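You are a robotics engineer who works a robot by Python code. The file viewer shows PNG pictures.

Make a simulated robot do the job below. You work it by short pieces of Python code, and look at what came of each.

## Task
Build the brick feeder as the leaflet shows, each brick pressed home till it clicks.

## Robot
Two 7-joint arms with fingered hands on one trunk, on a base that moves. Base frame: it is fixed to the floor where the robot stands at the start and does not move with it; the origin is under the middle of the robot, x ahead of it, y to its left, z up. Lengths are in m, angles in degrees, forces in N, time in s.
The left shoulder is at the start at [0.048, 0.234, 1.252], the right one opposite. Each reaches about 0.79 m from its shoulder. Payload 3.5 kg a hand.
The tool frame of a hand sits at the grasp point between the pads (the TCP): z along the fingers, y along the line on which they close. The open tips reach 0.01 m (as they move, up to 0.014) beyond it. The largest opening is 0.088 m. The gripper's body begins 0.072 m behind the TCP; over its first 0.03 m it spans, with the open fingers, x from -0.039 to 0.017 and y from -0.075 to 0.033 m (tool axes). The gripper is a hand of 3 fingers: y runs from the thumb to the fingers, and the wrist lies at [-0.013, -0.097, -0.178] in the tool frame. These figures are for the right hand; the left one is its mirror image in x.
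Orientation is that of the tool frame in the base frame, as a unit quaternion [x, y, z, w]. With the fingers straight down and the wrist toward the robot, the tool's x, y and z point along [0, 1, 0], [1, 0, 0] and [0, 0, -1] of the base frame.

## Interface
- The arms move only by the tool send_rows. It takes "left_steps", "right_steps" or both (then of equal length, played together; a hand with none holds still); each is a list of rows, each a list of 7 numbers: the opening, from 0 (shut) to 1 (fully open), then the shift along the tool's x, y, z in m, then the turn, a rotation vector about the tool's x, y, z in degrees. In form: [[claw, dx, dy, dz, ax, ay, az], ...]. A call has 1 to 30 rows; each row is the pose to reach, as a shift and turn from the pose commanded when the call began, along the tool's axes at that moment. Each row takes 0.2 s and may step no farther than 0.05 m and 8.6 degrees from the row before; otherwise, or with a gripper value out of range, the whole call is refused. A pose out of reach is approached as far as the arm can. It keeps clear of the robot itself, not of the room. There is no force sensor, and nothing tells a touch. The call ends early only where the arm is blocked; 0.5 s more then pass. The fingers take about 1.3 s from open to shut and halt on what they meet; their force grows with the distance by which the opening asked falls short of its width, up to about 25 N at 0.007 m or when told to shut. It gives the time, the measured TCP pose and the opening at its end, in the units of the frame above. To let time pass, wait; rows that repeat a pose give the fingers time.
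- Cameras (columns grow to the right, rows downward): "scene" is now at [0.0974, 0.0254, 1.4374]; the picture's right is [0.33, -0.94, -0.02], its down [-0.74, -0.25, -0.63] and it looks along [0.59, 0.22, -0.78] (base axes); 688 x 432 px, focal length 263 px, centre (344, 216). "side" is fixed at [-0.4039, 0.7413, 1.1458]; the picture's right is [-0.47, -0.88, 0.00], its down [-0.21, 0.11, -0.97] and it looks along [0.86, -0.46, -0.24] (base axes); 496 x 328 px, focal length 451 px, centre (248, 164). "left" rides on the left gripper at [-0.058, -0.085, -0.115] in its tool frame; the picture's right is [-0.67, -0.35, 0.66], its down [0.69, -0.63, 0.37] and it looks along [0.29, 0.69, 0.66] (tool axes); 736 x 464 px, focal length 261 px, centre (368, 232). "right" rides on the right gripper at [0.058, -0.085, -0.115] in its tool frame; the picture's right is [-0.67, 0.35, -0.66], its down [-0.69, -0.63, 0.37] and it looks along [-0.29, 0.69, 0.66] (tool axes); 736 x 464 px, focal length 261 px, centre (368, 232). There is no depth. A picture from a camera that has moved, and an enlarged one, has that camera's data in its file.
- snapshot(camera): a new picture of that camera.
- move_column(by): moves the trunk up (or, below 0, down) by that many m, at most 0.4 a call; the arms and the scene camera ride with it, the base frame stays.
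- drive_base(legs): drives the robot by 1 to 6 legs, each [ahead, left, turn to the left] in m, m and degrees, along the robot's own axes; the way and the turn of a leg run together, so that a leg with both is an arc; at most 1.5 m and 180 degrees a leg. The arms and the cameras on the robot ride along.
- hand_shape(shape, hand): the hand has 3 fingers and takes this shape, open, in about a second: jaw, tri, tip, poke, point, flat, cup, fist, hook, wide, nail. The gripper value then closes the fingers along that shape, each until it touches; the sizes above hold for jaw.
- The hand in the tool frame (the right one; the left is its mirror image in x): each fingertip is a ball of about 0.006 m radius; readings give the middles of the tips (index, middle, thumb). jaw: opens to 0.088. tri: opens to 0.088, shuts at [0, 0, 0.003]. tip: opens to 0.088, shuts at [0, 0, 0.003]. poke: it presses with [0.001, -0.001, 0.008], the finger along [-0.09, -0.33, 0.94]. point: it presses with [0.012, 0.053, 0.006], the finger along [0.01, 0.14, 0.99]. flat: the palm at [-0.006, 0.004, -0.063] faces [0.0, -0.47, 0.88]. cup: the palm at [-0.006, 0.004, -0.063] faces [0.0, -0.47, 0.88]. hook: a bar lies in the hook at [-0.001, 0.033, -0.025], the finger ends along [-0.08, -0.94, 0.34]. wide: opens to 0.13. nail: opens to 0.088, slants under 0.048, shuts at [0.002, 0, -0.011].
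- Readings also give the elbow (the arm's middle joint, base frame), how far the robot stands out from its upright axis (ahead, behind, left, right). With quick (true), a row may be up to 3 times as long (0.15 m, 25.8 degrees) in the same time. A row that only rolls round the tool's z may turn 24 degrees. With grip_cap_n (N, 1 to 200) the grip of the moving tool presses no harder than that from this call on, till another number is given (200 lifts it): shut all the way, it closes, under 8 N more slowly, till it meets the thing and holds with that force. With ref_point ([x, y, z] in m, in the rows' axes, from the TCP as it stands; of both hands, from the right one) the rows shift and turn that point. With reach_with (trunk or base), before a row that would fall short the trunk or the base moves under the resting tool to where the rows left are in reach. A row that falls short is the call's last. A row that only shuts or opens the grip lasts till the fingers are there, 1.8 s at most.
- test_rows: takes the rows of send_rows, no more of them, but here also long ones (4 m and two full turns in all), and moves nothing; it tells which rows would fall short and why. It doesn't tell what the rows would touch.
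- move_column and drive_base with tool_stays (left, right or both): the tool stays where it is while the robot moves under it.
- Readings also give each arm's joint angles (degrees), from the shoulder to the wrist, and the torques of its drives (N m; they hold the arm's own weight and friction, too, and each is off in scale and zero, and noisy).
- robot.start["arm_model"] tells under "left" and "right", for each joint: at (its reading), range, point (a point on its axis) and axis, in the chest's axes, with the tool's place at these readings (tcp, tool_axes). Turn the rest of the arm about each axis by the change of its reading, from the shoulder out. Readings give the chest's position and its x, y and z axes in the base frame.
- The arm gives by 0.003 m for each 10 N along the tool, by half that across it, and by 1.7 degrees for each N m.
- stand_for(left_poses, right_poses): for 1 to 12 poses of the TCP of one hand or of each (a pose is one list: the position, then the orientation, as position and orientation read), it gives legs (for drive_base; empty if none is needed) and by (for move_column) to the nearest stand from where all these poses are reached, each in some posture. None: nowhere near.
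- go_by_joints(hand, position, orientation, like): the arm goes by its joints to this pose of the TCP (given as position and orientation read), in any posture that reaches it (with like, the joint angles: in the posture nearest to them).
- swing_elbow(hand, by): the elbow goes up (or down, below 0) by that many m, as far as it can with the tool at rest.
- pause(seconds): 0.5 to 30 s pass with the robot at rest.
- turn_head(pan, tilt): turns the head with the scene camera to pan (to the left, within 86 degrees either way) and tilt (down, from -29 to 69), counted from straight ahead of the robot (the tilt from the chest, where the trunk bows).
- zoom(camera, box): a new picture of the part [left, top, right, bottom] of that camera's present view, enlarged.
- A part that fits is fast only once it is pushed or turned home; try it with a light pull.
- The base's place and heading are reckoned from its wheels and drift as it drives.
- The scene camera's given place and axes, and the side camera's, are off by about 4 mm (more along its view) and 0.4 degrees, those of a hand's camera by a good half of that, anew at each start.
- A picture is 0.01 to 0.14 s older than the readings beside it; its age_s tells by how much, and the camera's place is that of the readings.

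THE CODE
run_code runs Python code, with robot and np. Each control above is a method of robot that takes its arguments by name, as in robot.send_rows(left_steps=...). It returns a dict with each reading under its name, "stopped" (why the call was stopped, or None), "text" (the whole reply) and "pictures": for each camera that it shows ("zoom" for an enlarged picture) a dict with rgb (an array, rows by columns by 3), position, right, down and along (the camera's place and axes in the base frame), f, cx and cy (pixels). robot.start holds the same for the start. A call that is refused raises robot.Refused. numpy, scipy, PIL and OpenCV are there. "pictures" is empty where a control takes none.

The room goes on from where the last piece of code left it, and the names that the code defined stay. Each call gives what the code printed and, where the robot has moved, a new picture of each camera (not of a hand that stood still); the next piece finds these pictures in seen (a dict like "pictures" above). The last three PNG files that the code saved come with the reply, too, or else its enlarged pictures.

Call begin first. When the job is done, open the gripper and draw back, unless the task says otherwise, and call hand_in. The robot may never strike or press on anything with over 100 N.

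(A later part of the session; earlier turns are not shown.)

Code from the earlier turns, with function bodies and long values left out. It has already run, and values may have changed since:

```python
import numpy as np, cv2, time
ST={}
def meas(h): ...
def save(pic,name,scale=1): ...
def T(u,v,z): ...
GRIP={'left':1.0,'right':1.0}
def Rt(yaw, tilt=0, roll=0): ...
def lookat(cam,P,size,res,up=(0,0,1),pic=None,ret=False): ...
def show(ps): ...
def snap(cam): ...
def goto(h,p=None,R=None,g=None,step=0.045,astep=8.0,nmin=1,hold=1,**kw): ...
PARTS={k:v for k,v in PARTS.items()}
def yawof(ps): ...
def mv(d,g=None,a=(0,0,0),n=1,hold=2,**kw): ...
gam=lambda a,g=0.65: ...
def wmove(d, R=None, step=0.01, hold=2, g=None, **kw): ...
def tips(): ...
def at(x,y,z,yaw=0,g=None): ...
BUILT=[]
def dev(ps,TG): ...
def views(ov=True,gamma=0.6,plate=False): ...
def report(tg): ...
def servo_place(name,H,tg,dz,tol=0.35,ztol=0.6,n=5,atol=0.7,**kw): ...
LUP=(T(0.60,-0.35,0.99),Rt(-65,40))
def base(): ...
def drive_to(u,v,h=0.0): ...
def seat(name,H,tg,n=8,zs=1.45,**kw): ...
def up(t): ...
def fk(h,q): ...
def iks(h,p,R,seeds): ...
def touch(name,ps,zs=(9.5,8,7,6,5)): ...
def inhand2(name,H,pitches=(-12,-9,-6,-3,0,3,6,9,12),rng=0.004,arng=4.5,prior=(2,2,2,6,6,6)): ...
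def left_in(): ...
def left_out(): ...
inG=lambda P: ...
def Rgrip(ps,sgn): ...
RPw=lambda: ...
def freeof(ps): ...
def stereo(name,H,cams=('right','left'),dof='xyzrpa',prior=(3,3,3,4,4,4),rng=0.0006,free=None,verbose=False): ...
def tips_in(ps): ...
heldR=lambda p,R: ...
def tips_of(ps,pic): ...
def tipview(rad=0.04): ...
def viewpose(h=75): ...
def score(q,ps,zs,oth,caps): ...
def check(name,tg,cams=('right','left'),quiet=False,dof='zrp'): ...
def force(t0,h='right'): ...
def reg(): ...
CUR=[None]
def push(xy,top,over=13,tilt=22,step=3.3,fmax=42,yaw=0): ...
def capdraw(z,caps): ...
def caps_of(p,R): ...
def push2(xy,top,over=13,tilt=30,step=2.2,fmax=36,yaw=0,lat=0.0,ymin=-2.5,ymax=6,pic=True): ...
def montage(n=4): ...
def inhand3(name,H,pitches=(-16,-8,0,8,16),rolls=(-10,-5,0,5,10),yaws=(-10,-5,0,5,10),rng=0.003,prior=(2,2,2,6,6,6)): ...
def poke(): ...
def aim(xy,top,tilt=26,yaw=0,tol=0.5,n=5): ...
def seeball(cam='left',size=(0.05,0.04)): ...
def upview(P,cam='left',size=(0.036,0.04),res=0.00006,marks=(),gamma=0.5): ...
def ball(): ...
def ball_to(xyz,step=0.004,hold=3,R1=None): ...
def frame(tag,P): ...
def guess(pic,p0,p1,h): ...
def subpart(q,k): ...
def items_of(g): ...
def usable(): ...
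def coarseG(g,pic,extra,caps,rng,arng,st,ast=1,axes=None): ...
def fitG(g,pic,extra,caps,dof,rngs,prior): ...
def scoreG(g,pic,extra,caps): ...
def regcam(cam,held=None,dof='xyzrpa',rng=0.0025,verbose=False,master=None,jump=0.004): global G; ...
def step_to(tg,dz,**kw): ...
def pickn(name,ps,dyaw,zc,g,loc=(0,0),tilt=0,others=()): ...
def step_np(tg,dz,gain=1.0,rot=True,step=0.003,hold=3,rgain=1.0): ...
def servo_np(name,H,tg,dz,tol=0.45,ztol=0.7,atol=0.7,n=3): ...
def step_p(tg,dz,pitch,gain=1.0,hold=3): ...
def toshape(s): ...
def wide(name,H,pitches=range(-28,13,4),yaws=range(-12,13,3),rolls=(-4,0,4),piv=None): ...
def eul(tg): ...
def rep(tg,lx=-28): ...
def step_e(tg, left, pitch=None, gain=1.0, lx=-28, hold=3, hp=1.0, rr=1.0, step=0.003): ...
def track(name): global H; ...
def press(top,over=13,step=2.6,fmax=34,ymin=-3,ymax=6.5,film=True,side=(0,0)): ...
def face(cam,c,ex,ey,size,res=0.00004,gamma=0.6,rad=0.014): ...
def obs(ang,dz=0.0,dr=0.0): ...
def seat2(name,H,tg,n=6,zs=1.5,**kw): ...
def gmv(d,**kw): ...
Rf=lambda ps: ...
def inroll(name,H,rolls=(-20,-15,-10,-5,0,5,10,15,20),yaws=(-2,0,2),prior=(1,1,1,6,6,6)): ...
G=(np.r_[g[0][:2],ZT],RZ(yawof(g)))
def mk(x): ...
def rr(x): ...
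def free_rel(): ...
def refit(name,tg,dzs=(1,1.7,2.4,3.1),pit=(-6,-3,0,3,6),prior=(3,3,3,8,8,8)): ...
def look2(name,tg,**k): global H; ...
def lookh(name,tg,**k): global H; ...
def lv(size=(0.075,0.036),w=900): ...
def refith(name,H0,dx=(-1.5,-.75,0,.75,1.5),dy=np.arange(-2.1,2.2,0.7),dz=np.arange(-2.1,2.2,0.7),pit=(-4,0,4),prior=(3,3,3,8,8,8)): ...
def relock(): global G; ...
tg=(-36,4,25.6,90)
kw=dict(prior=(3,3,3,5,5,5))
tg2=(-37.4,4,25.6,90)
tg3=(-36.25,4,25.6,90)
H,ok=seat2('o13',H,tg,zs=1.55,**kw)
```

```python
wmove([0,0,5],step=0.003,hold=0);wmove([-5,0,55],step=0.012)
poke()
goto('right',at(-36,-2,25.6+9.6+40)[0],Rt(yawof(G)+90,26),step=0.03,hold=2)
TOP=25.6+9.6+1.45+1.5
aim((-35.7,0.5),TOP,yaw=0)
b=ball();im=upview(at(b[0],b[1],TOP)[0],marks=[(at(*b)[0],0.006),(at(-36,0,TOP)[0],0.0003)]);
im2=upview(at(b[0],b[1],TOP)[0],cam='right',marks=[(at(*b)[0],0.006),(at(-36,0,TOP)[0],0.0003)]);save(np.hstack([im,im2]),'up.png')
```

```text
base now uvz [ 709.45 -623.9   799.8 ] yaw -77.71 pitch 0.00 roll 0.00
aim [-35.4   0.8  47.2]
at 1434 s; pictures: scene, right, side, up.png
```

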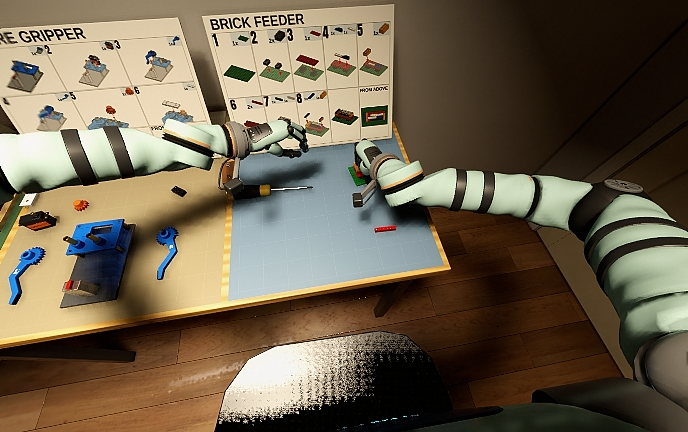

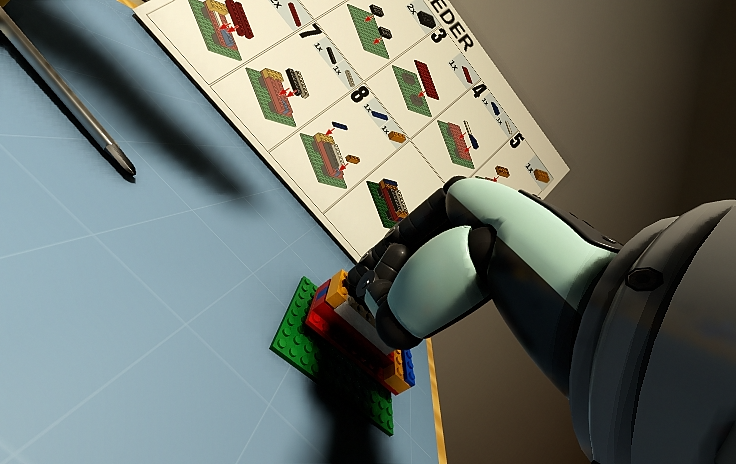

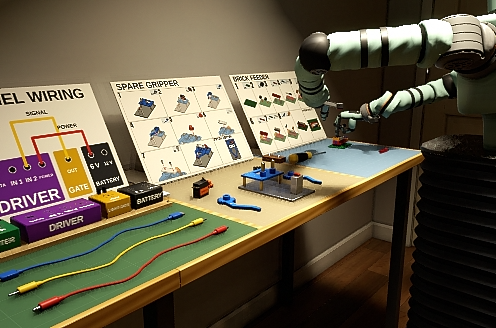

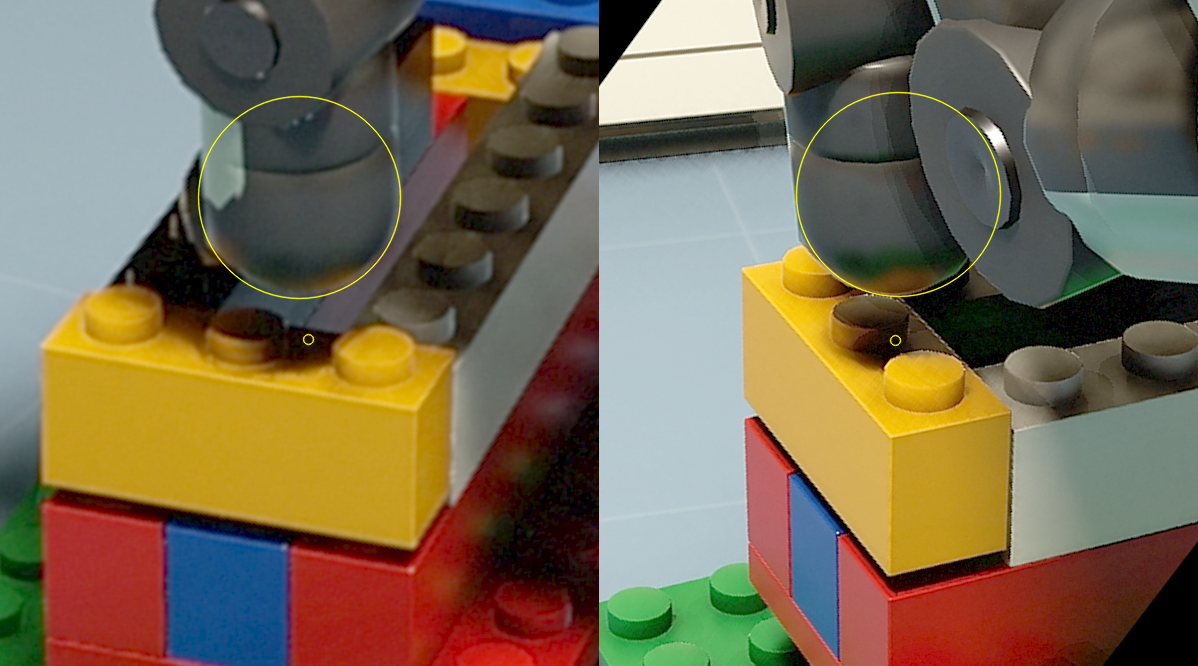

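```python
press(TOP,over=12)
CUR[0]=lambda p,R:(PARTS['o13'],at(-36,4,25.6+0.3,90))
gmv([0,0,10],n=2,hold=2);relock()
check('o13',tg);print(dev(stereo.ps,at(*tg)))
a=face('left',(-39.9,4,25.6),[0,-1,0],[0,0,-1],(0.03,0.024),res=0.00004,rad=0.018);save(a,'a.png')
```

```text
press [-35.4   0.8  47.2] 3mm:3N(2,0) 5mm:8N(2,2) 8mm:11N(2,2) 10mm:17N(2,-1) 12mm:20N(3,-2)
[(np.float64(0.144), np.float64(0.11)), (np.float64(0.082), np.float64(0.46)), (np.float64(0.075), np.float64(0.29)), (np.float64(0.073), np.float64(0.27)), (np.float64(0.066), np.float64(0.43)), (np.float64(0.059), np.float64(0.36)), (np.float64(0.055), np.float64(0.64)), (np.float64(0.05), np.float64(0.71)), (np.float64(0.038), np.float64(0.73))]
relock uvz [ 703.61 -627.86  799.8 ] yaw -76.32 pitch 0.00 roll 0.00
check o13 gap (-36,-4):-0.18 (-36,12):-0.01 [0.08, 0.12]
(array([ 0.    ,  0.    , -0.0955]), array([ 0.6029, -0.0401,  0.    ]))
at 1442 s; pictures: scene, right, side, a.png
```

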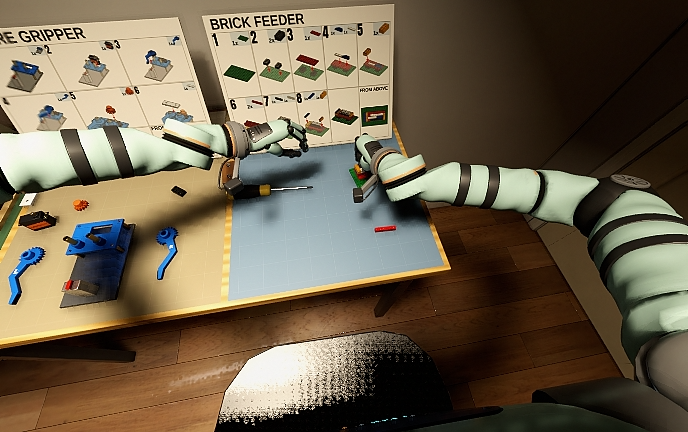

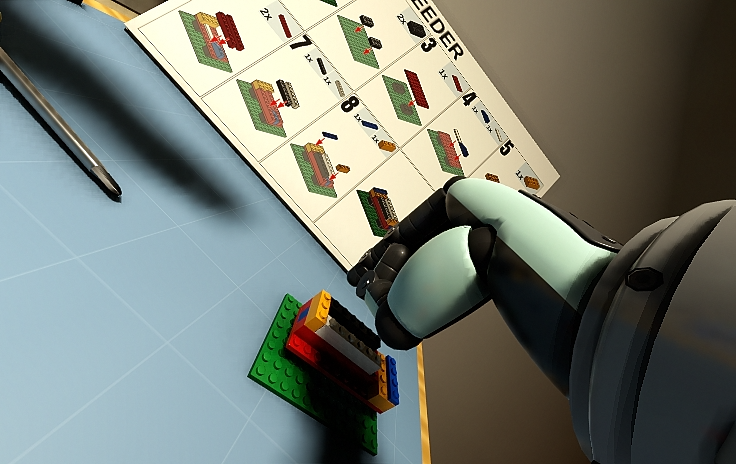

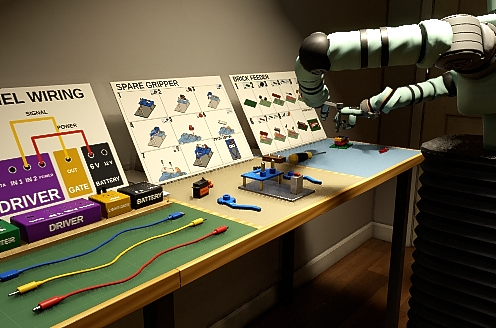

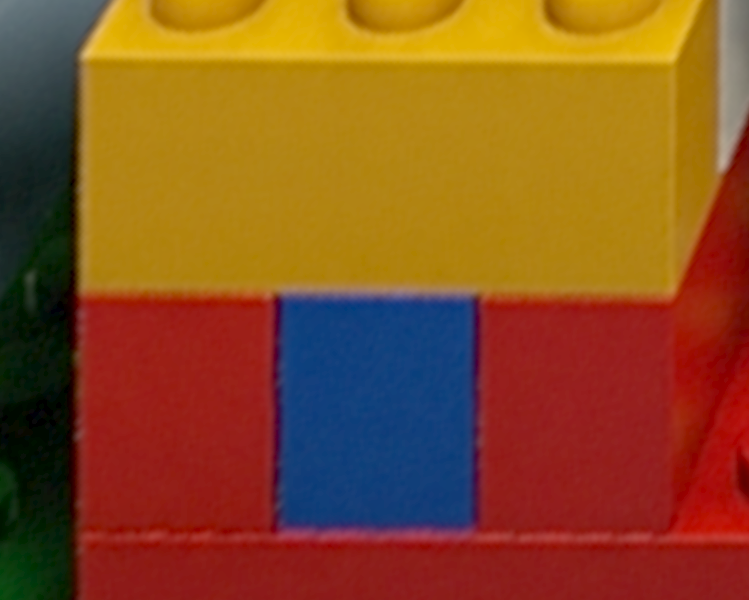

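```python
CUR[0]=lambda p,R:(PARTS['o13'],at(-36,4,25.6,90))
TOP=25.6+9.6+1.5
aim((-35.7,8.3),TOP,yaw=0)
press(TOP,over=12)
gmv([0,0,10],n=2,hold=2);relock()
check('o13',tg);print(dev(stereo.ps,at(*tg)))
a=face('left',(-39.9,4,25.6),[0,-1,0],[0,0,-1],(0.03,0.024),res=0.00004,rad=0.018);save(a,'a.png')
```

```text
base now uvz [ 704.31 -625.52  799.8 ] yaw -76.34 pitch 0.00 roll 0.00
aim [-35.9   8.4  45.9]
press [-35.9   8.4  45.9] 3mm:4N(2,1) 5mm:9N(3,1) 8mm:12N(3,1) 10mm:18N(2,0) 12mm:22N(3,0)
[(np.float64(0.141), np.float64(0.12)), (np.float64(0.083), np.float64(0.5)), (np.float64(0.078), np.float64(0.34)), (np.float64(0.065), np.float64(0.49)), (np.float64(0.06), np.float64(0.48)), (np.float64(0.053), np.float64(0.74)), (np.float64(0.048), np.float64(0.62)), (np.float64(0.044), np.float64(0.57)), (np.float64(0.038), np.float64(0.68))]
relock uvz [ 705.09 -624.74  799.8 ] yaw -76.53 pitch 0.00 roll 0.00
check o13 gap (-36,-4):-0.10 (-36,12):0.02 [0.06, 0.12]
(array([ 0.    ,  0.    , -0.0409]), array([ 0.4382, -0.3463,  0.    ]))
at 1454 s; pictures: scene, side, a.png
```

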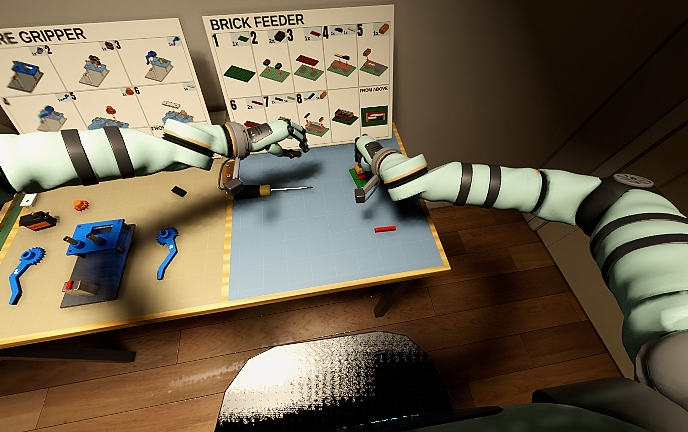

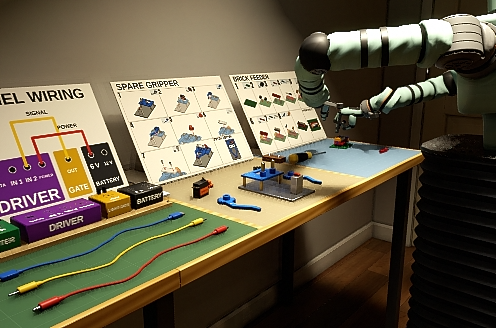

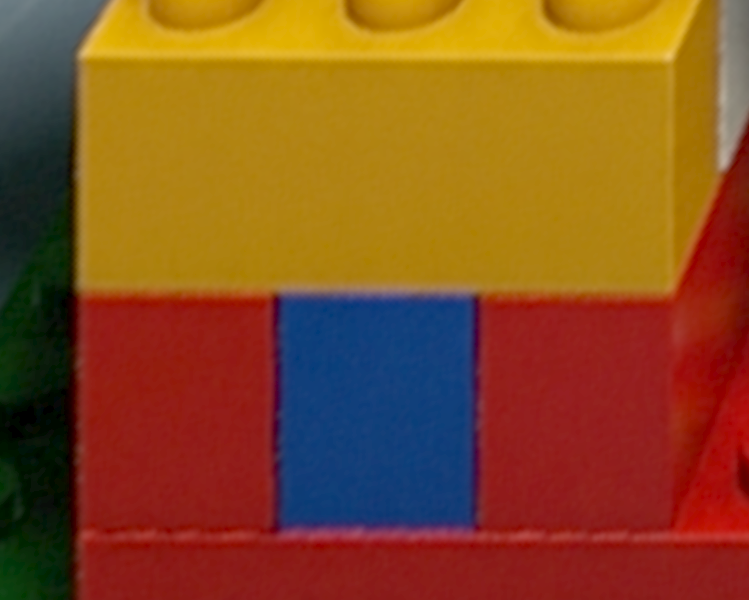

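```python
BUILT.append(('o13',-36,4,25.6,90));CUR[0]=None
wmove([0,0,25],step=0.02,hold=0)
goto('right',at(62,-25,45)[0],Rt(yawof(G)+90-5,30),step=0.03,hold=3)
relock();reg()
a=face('right',(0,-7.9,20),[1,0,0],[0,0,-1],(0.094,0.044),res=0.00006,rad=0.05)
b=face('right',(0,-15.9,18),[1,0,0],[0,0,-1],(0.094,0.03),res=0.00006,rad=0.05)
save(np.vstack([a,b]),'a.png')
ALL=list(BUILT)
for it in ALL:
    BUILT[:]=[x for x in ALL if x!=it]
    try: check(it[0],it[1:])
    except Exception as e: print(it,e)
BUILT[:]=ALL
```

```text
[(np.float64(0.202), np.float64(0.11)), (np.float64(0.121), np.float64(0.15)), (np.float64(0.117), np.float64(0.15)), (np.float64(0.101), np.float64(0.1)), (np.float64(0.093), np.float64(0.32)), (np.float64(0.059), np.float64(0.26)), (np.float64(0.057), np.float64(0.31)), (np.float64(0.053), np.float64(0.44)), (np.float64(0.048), np.float64(0.44))]
relock uvz [ 705.16 -625.72  799.8 ] yaw -76.43 pitch 0.00 roll 0.00
check k23 gap (28,-4):-0.29 (20,-4):-0.20 (28,12):0.71 (20,12):0.80 [0.06]
check k23 gap (-20,-4):0.31 (-28,-4):0.40 (-20,12):0.27 (-28,12):0.35 [0.08, 0.15]
check red gap (-36,-12):-0.11 (-36,12):-0.15 (36,-12):-0.00 (36,12):-0.05 [0.13, 0.13]
check tile gap (20,4):0.12 (-4,4):0.12 [0.01]
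check slope gap (-12,4):0.51 (-36,4):0.33 [0.1]
check o24 gap (36,-12):0.00 (28,-12):0.04 (36,12):0.03 (28,12):0.07 [0.09, 0.11]
check r18 gap (-36,12):0.96 (20,12):0.10 [0.09, 0.09]
check r18 gap (-36,-4):0.28 (20,-4):0.35 [0.05, 0.04]
check b16 gap (12,12):0.08 (-28,12):0.09 [0.06, 0.11]
check b16 gap (12,-4):0.11 (-28,-4):0.04 [0.05, 0.07]
check b14 gap (36,-12):0.00 (36,12):-0.01 [0.07, 0.09]
check o13 gap (-36,-4):0.01 (-36,12):0.07 [0.06, 0.11]
at 1457 s; pictures: scene, right, side, a.png
```

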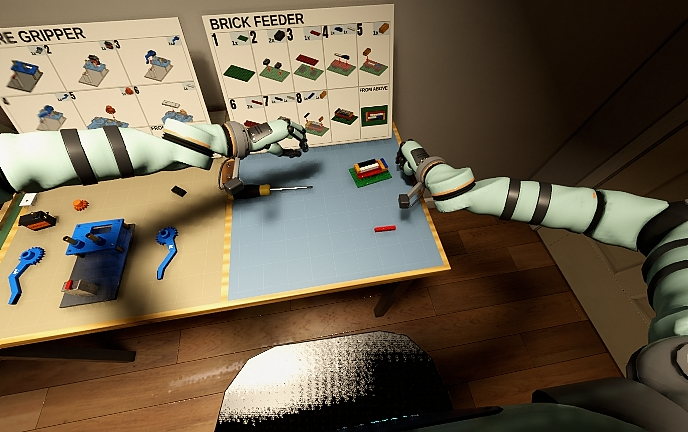

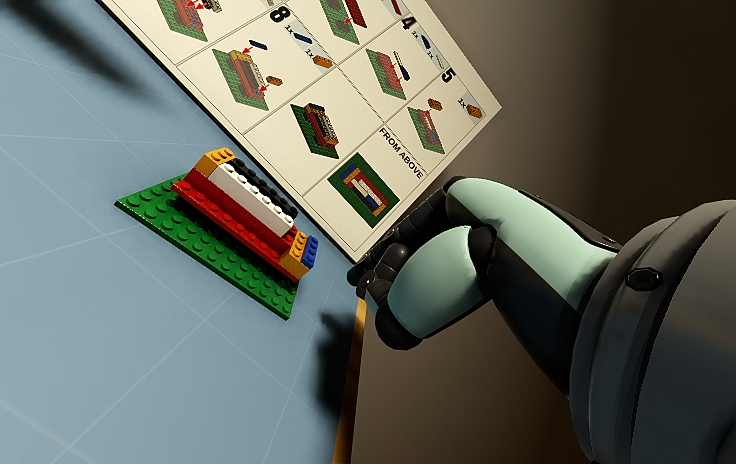

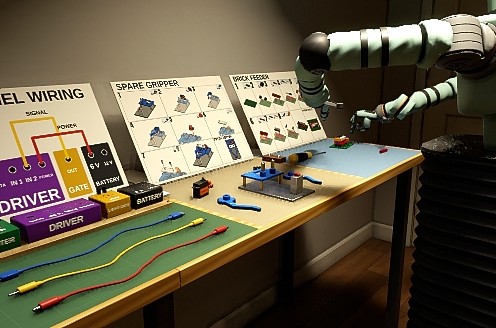

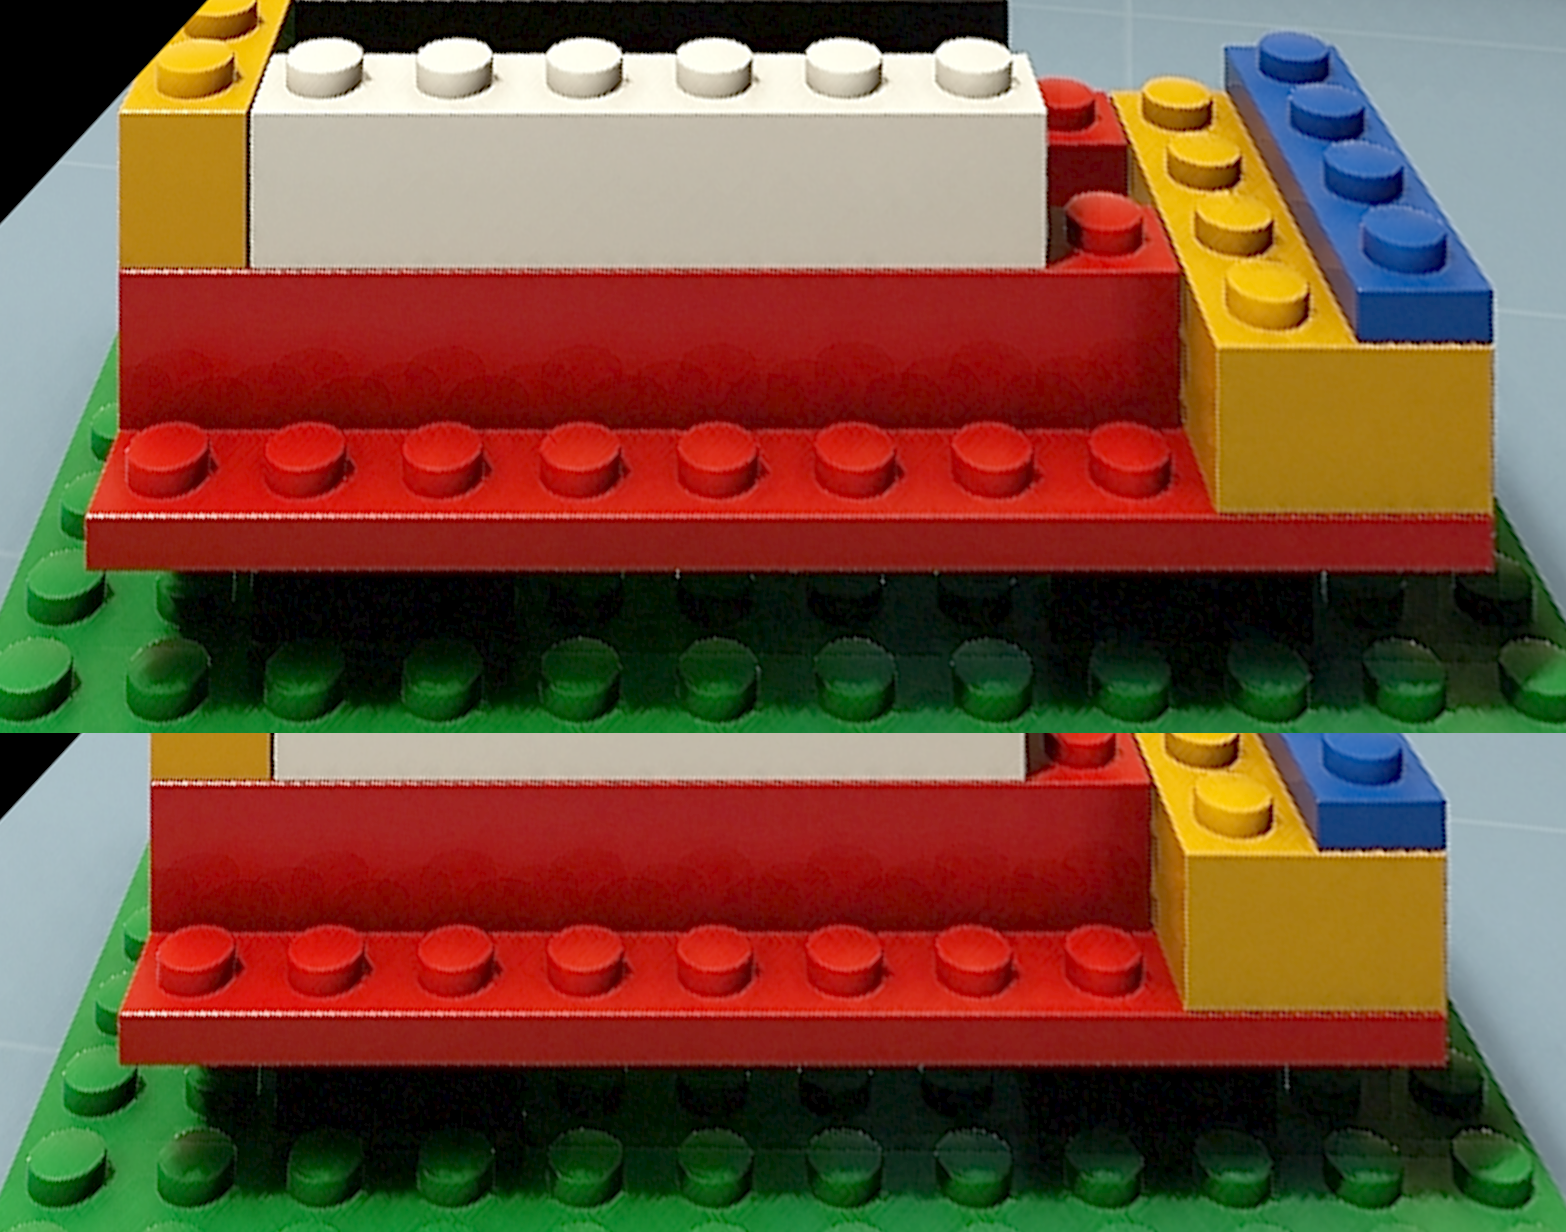

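```python
r=robot.zoom(camera='right',box=[280,85,420,240]);l=r['pictures']['zoom']['rgb']
r=robot.zoom(camera='scene',box=[325,95,397,135]);l2=r['pictures']['zoom']['rgb']
save(gam(l,0.7),'a.png');save(gam(l2,0.7),'b.png')
print(show(G))
```

```text
uvz [ 705.16 -625.72  799.8 ] yaw -76.43 pitch 0.00 roll 0.00
at 1457 s; pictures: a.png, b.png
```

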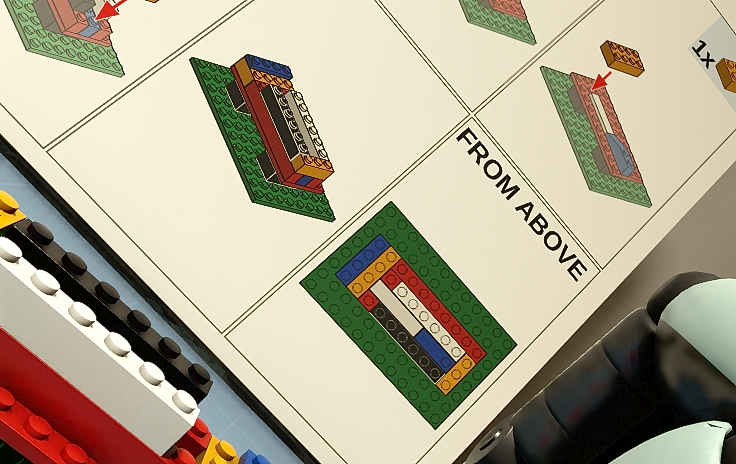

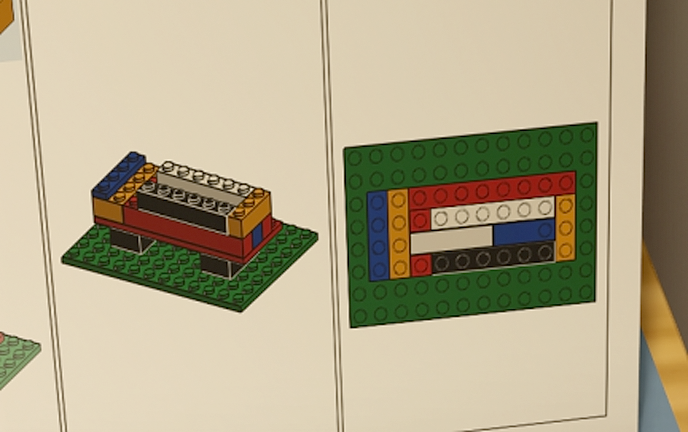

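```python
goto('right',at(62,-25,75)[0],Rt(yawof(G)+90,10),step=0.03,hold=0)
goto('right',at(62,25,105)[0],Rt(yawof(G)+90,-8),step=0.02,astep=5,hold=3)
reg()
t=face('right',(0,0,30),[-1,0,0],[0,1,0],(0.11,0.085),res=0.00012,rad=0.06);save(t,'c.png')
```

```text
at 1459 s; pictures: scene, right, side, c.png
```

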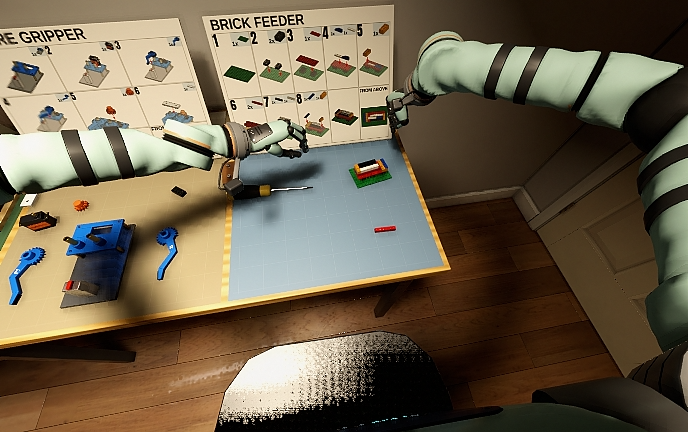

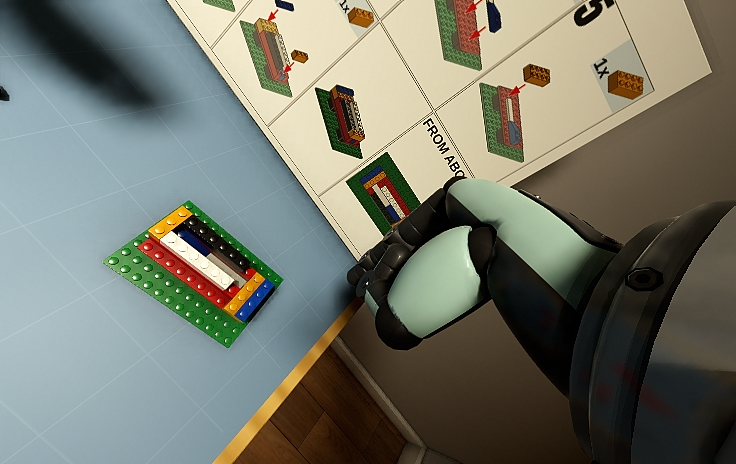

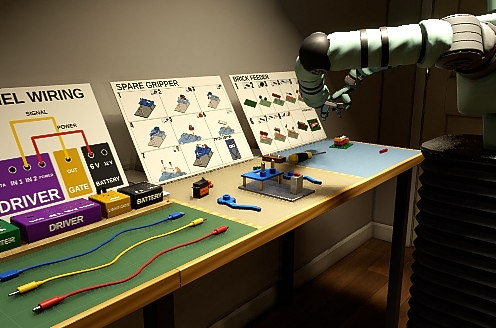

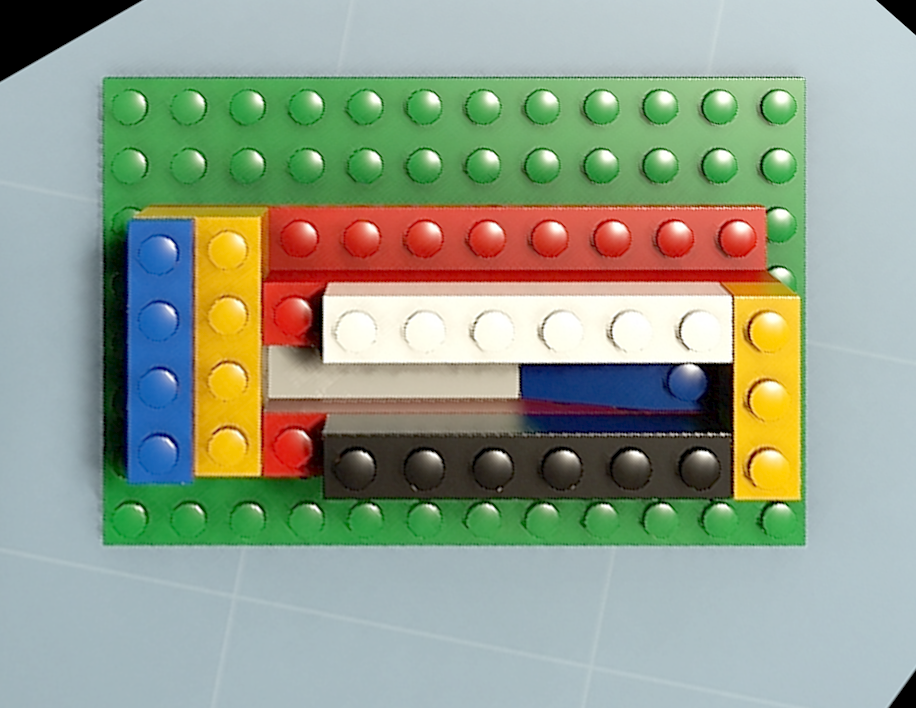

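```python
goto('right',T(0.62,-0.70,0.97),Rt(10,10),step=0.03,astep=6,hold=0)
toshape('jaw');mv([0,0,0],g=1.0,hold=1,grip_cap_n=200)
goto('right',T(0.56,-0.72,1.02),Rt(10,25),g=1.0,step=0.04,hold=1)
goto('left',T(0.64,-0.36,1.0),LUP[1],g=0.05,step=0.03,hold=0)
goto('left',T(0.58,-0.27,1.04),Rt(-35,35),g=1.0,step=0.04,hold=1)
drive_to(0.0,-0.45)
s0=robot.start['pictures']['side']['rgb'];s1=snap('side')['rgb']
def big(a): return cv2.resize(a[120:328,0:440],None,fx=2.6,fy=2.6,interpolation=cv2.INTER_CUBIC)
save(np.vstack([big(s0),big(s1)]),'a.png')
print(ST['right_fingertips'],GRIP)
```

```text
Traceback (most recent call last):
  File "code285", line 3, in <module>
    goto('right',T(0.56,-0.72,1.02),Rt(10,25),g=1.0,step=0.04,hold=1)
    ~~~~^^^^^^^^^^^^^^^^^^^^^^^^^^^^^^^^^^^^^^^^^^^^^^^^^^^^^^^^^^^^^
  File "code31", line 17, in goto
    r=send(h,rows,**kw);e,a=err(h,p,R)
  File "code50", line 7, in send
    if r['stopped'] or odd: raise RuntimeError('send: %s %s'%(r['stopped'],odd))
                            ^^^^^^^^^^^^^^^^^^^^^^^^^^^^^^^^^^^^^^^^^^^^^^^^^^^^
RuntimeError: send: None ['right hand out of reach, approached as far as the arm can: row 2 (row 2: joint 4 at its end (1 is at the shoulder); short by 0.007 m and 1.0 degrees)']
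at 1463 s; pictures: scene, right, side
```

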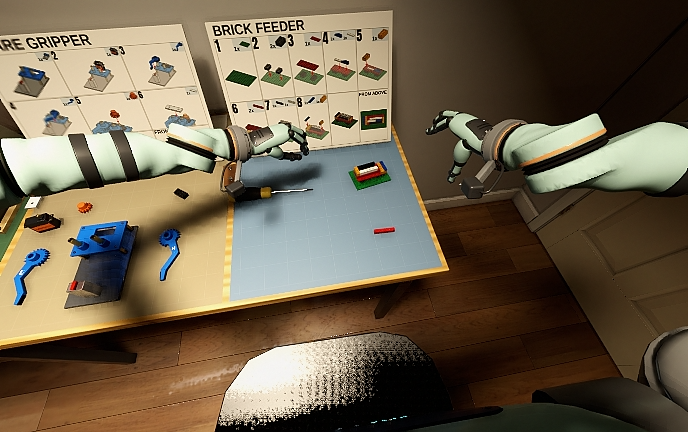

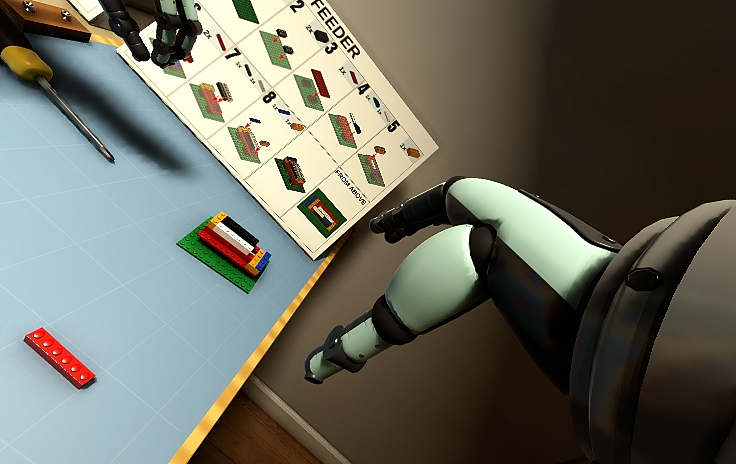

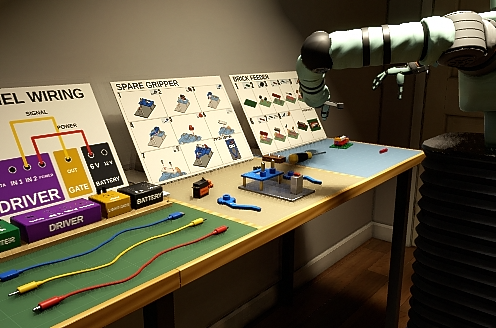

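```python
goto('left',T(0.65,-0.34,1.0),LUP[1],g=0.05,step=0.03,hold=0)
goto('left',T(0.65,-0.33,1.01),LUP[1],g=1.0,hold=6)
drive_to(0.0,-0.45)
s0=robot.start['pictures']['side']['rgb'];s1=snap('side')['rgb']
def big(a): return cv2.resize(a[120:328,0:440],None,fx=2.6,fy=2.6,interpolation=cv2.INTER_CUBIC)
save(np.vstack([big(s0),big(s1)]),'a.png')
print(GRIP,show(meas('left')),show(meas('right')))
save(gam(lookat('scene',G[0]+[0,0,0.015],(0.16,0.11),0.16/736),0.8),'b.png')
```

```text
None (np.float64(-0.0014875212168354301), np.float64(-0.44984473685998533), 0.05000000000000071)
{'left': 1.0, 'right': 1.0} uvz [ 511.06 -306.37 1009.8 ] yaw 25.04 pitch -0.36 roll 139.77 uvz [ 446.25 -687.73 1000.  ] yaw 100.26 pitch -0.08 roll 161.25
at 1468 s; pictures: scene, right, left, side, a.png, b.png
```

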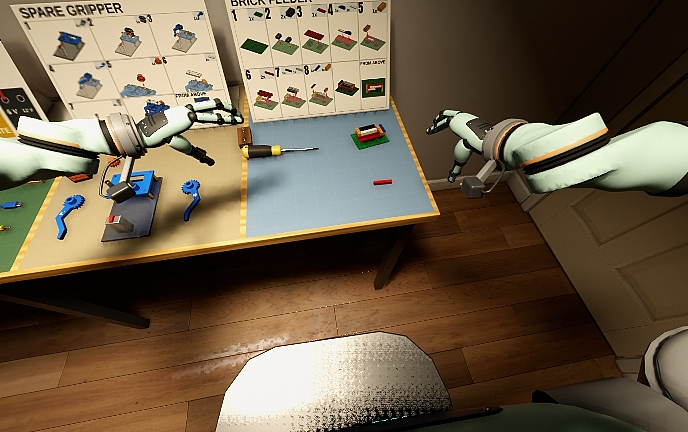

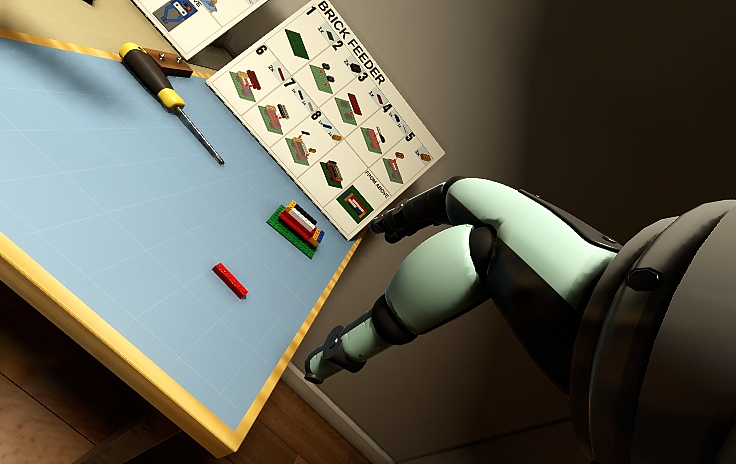

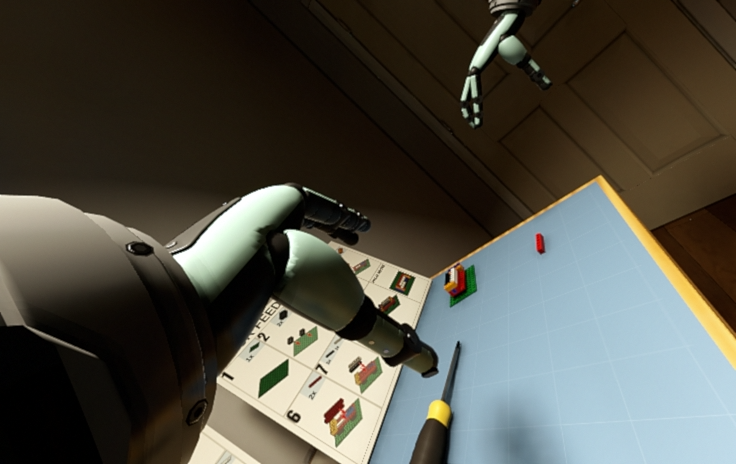

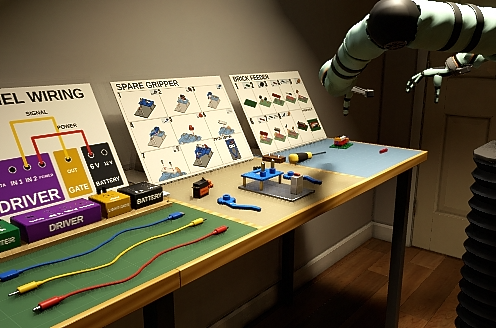

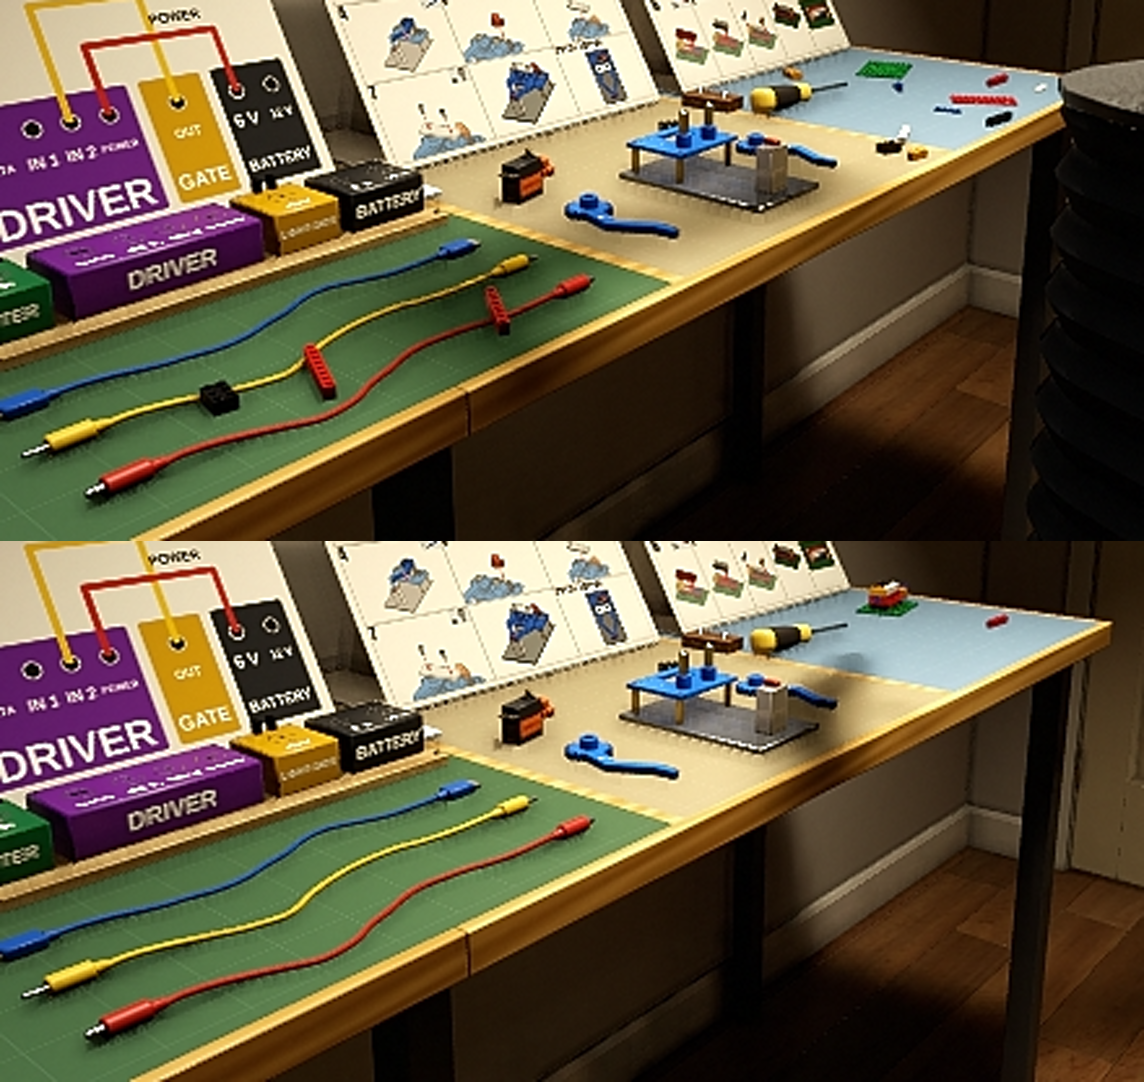

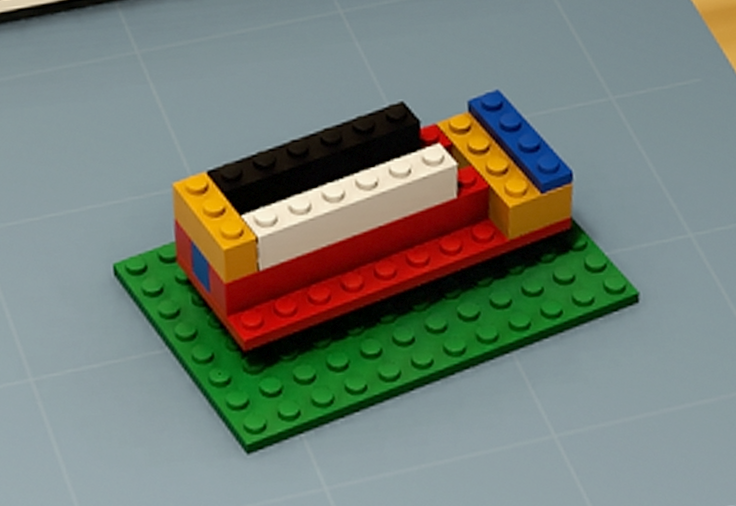

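Request:
hand_in()

```text
Handed in.
```

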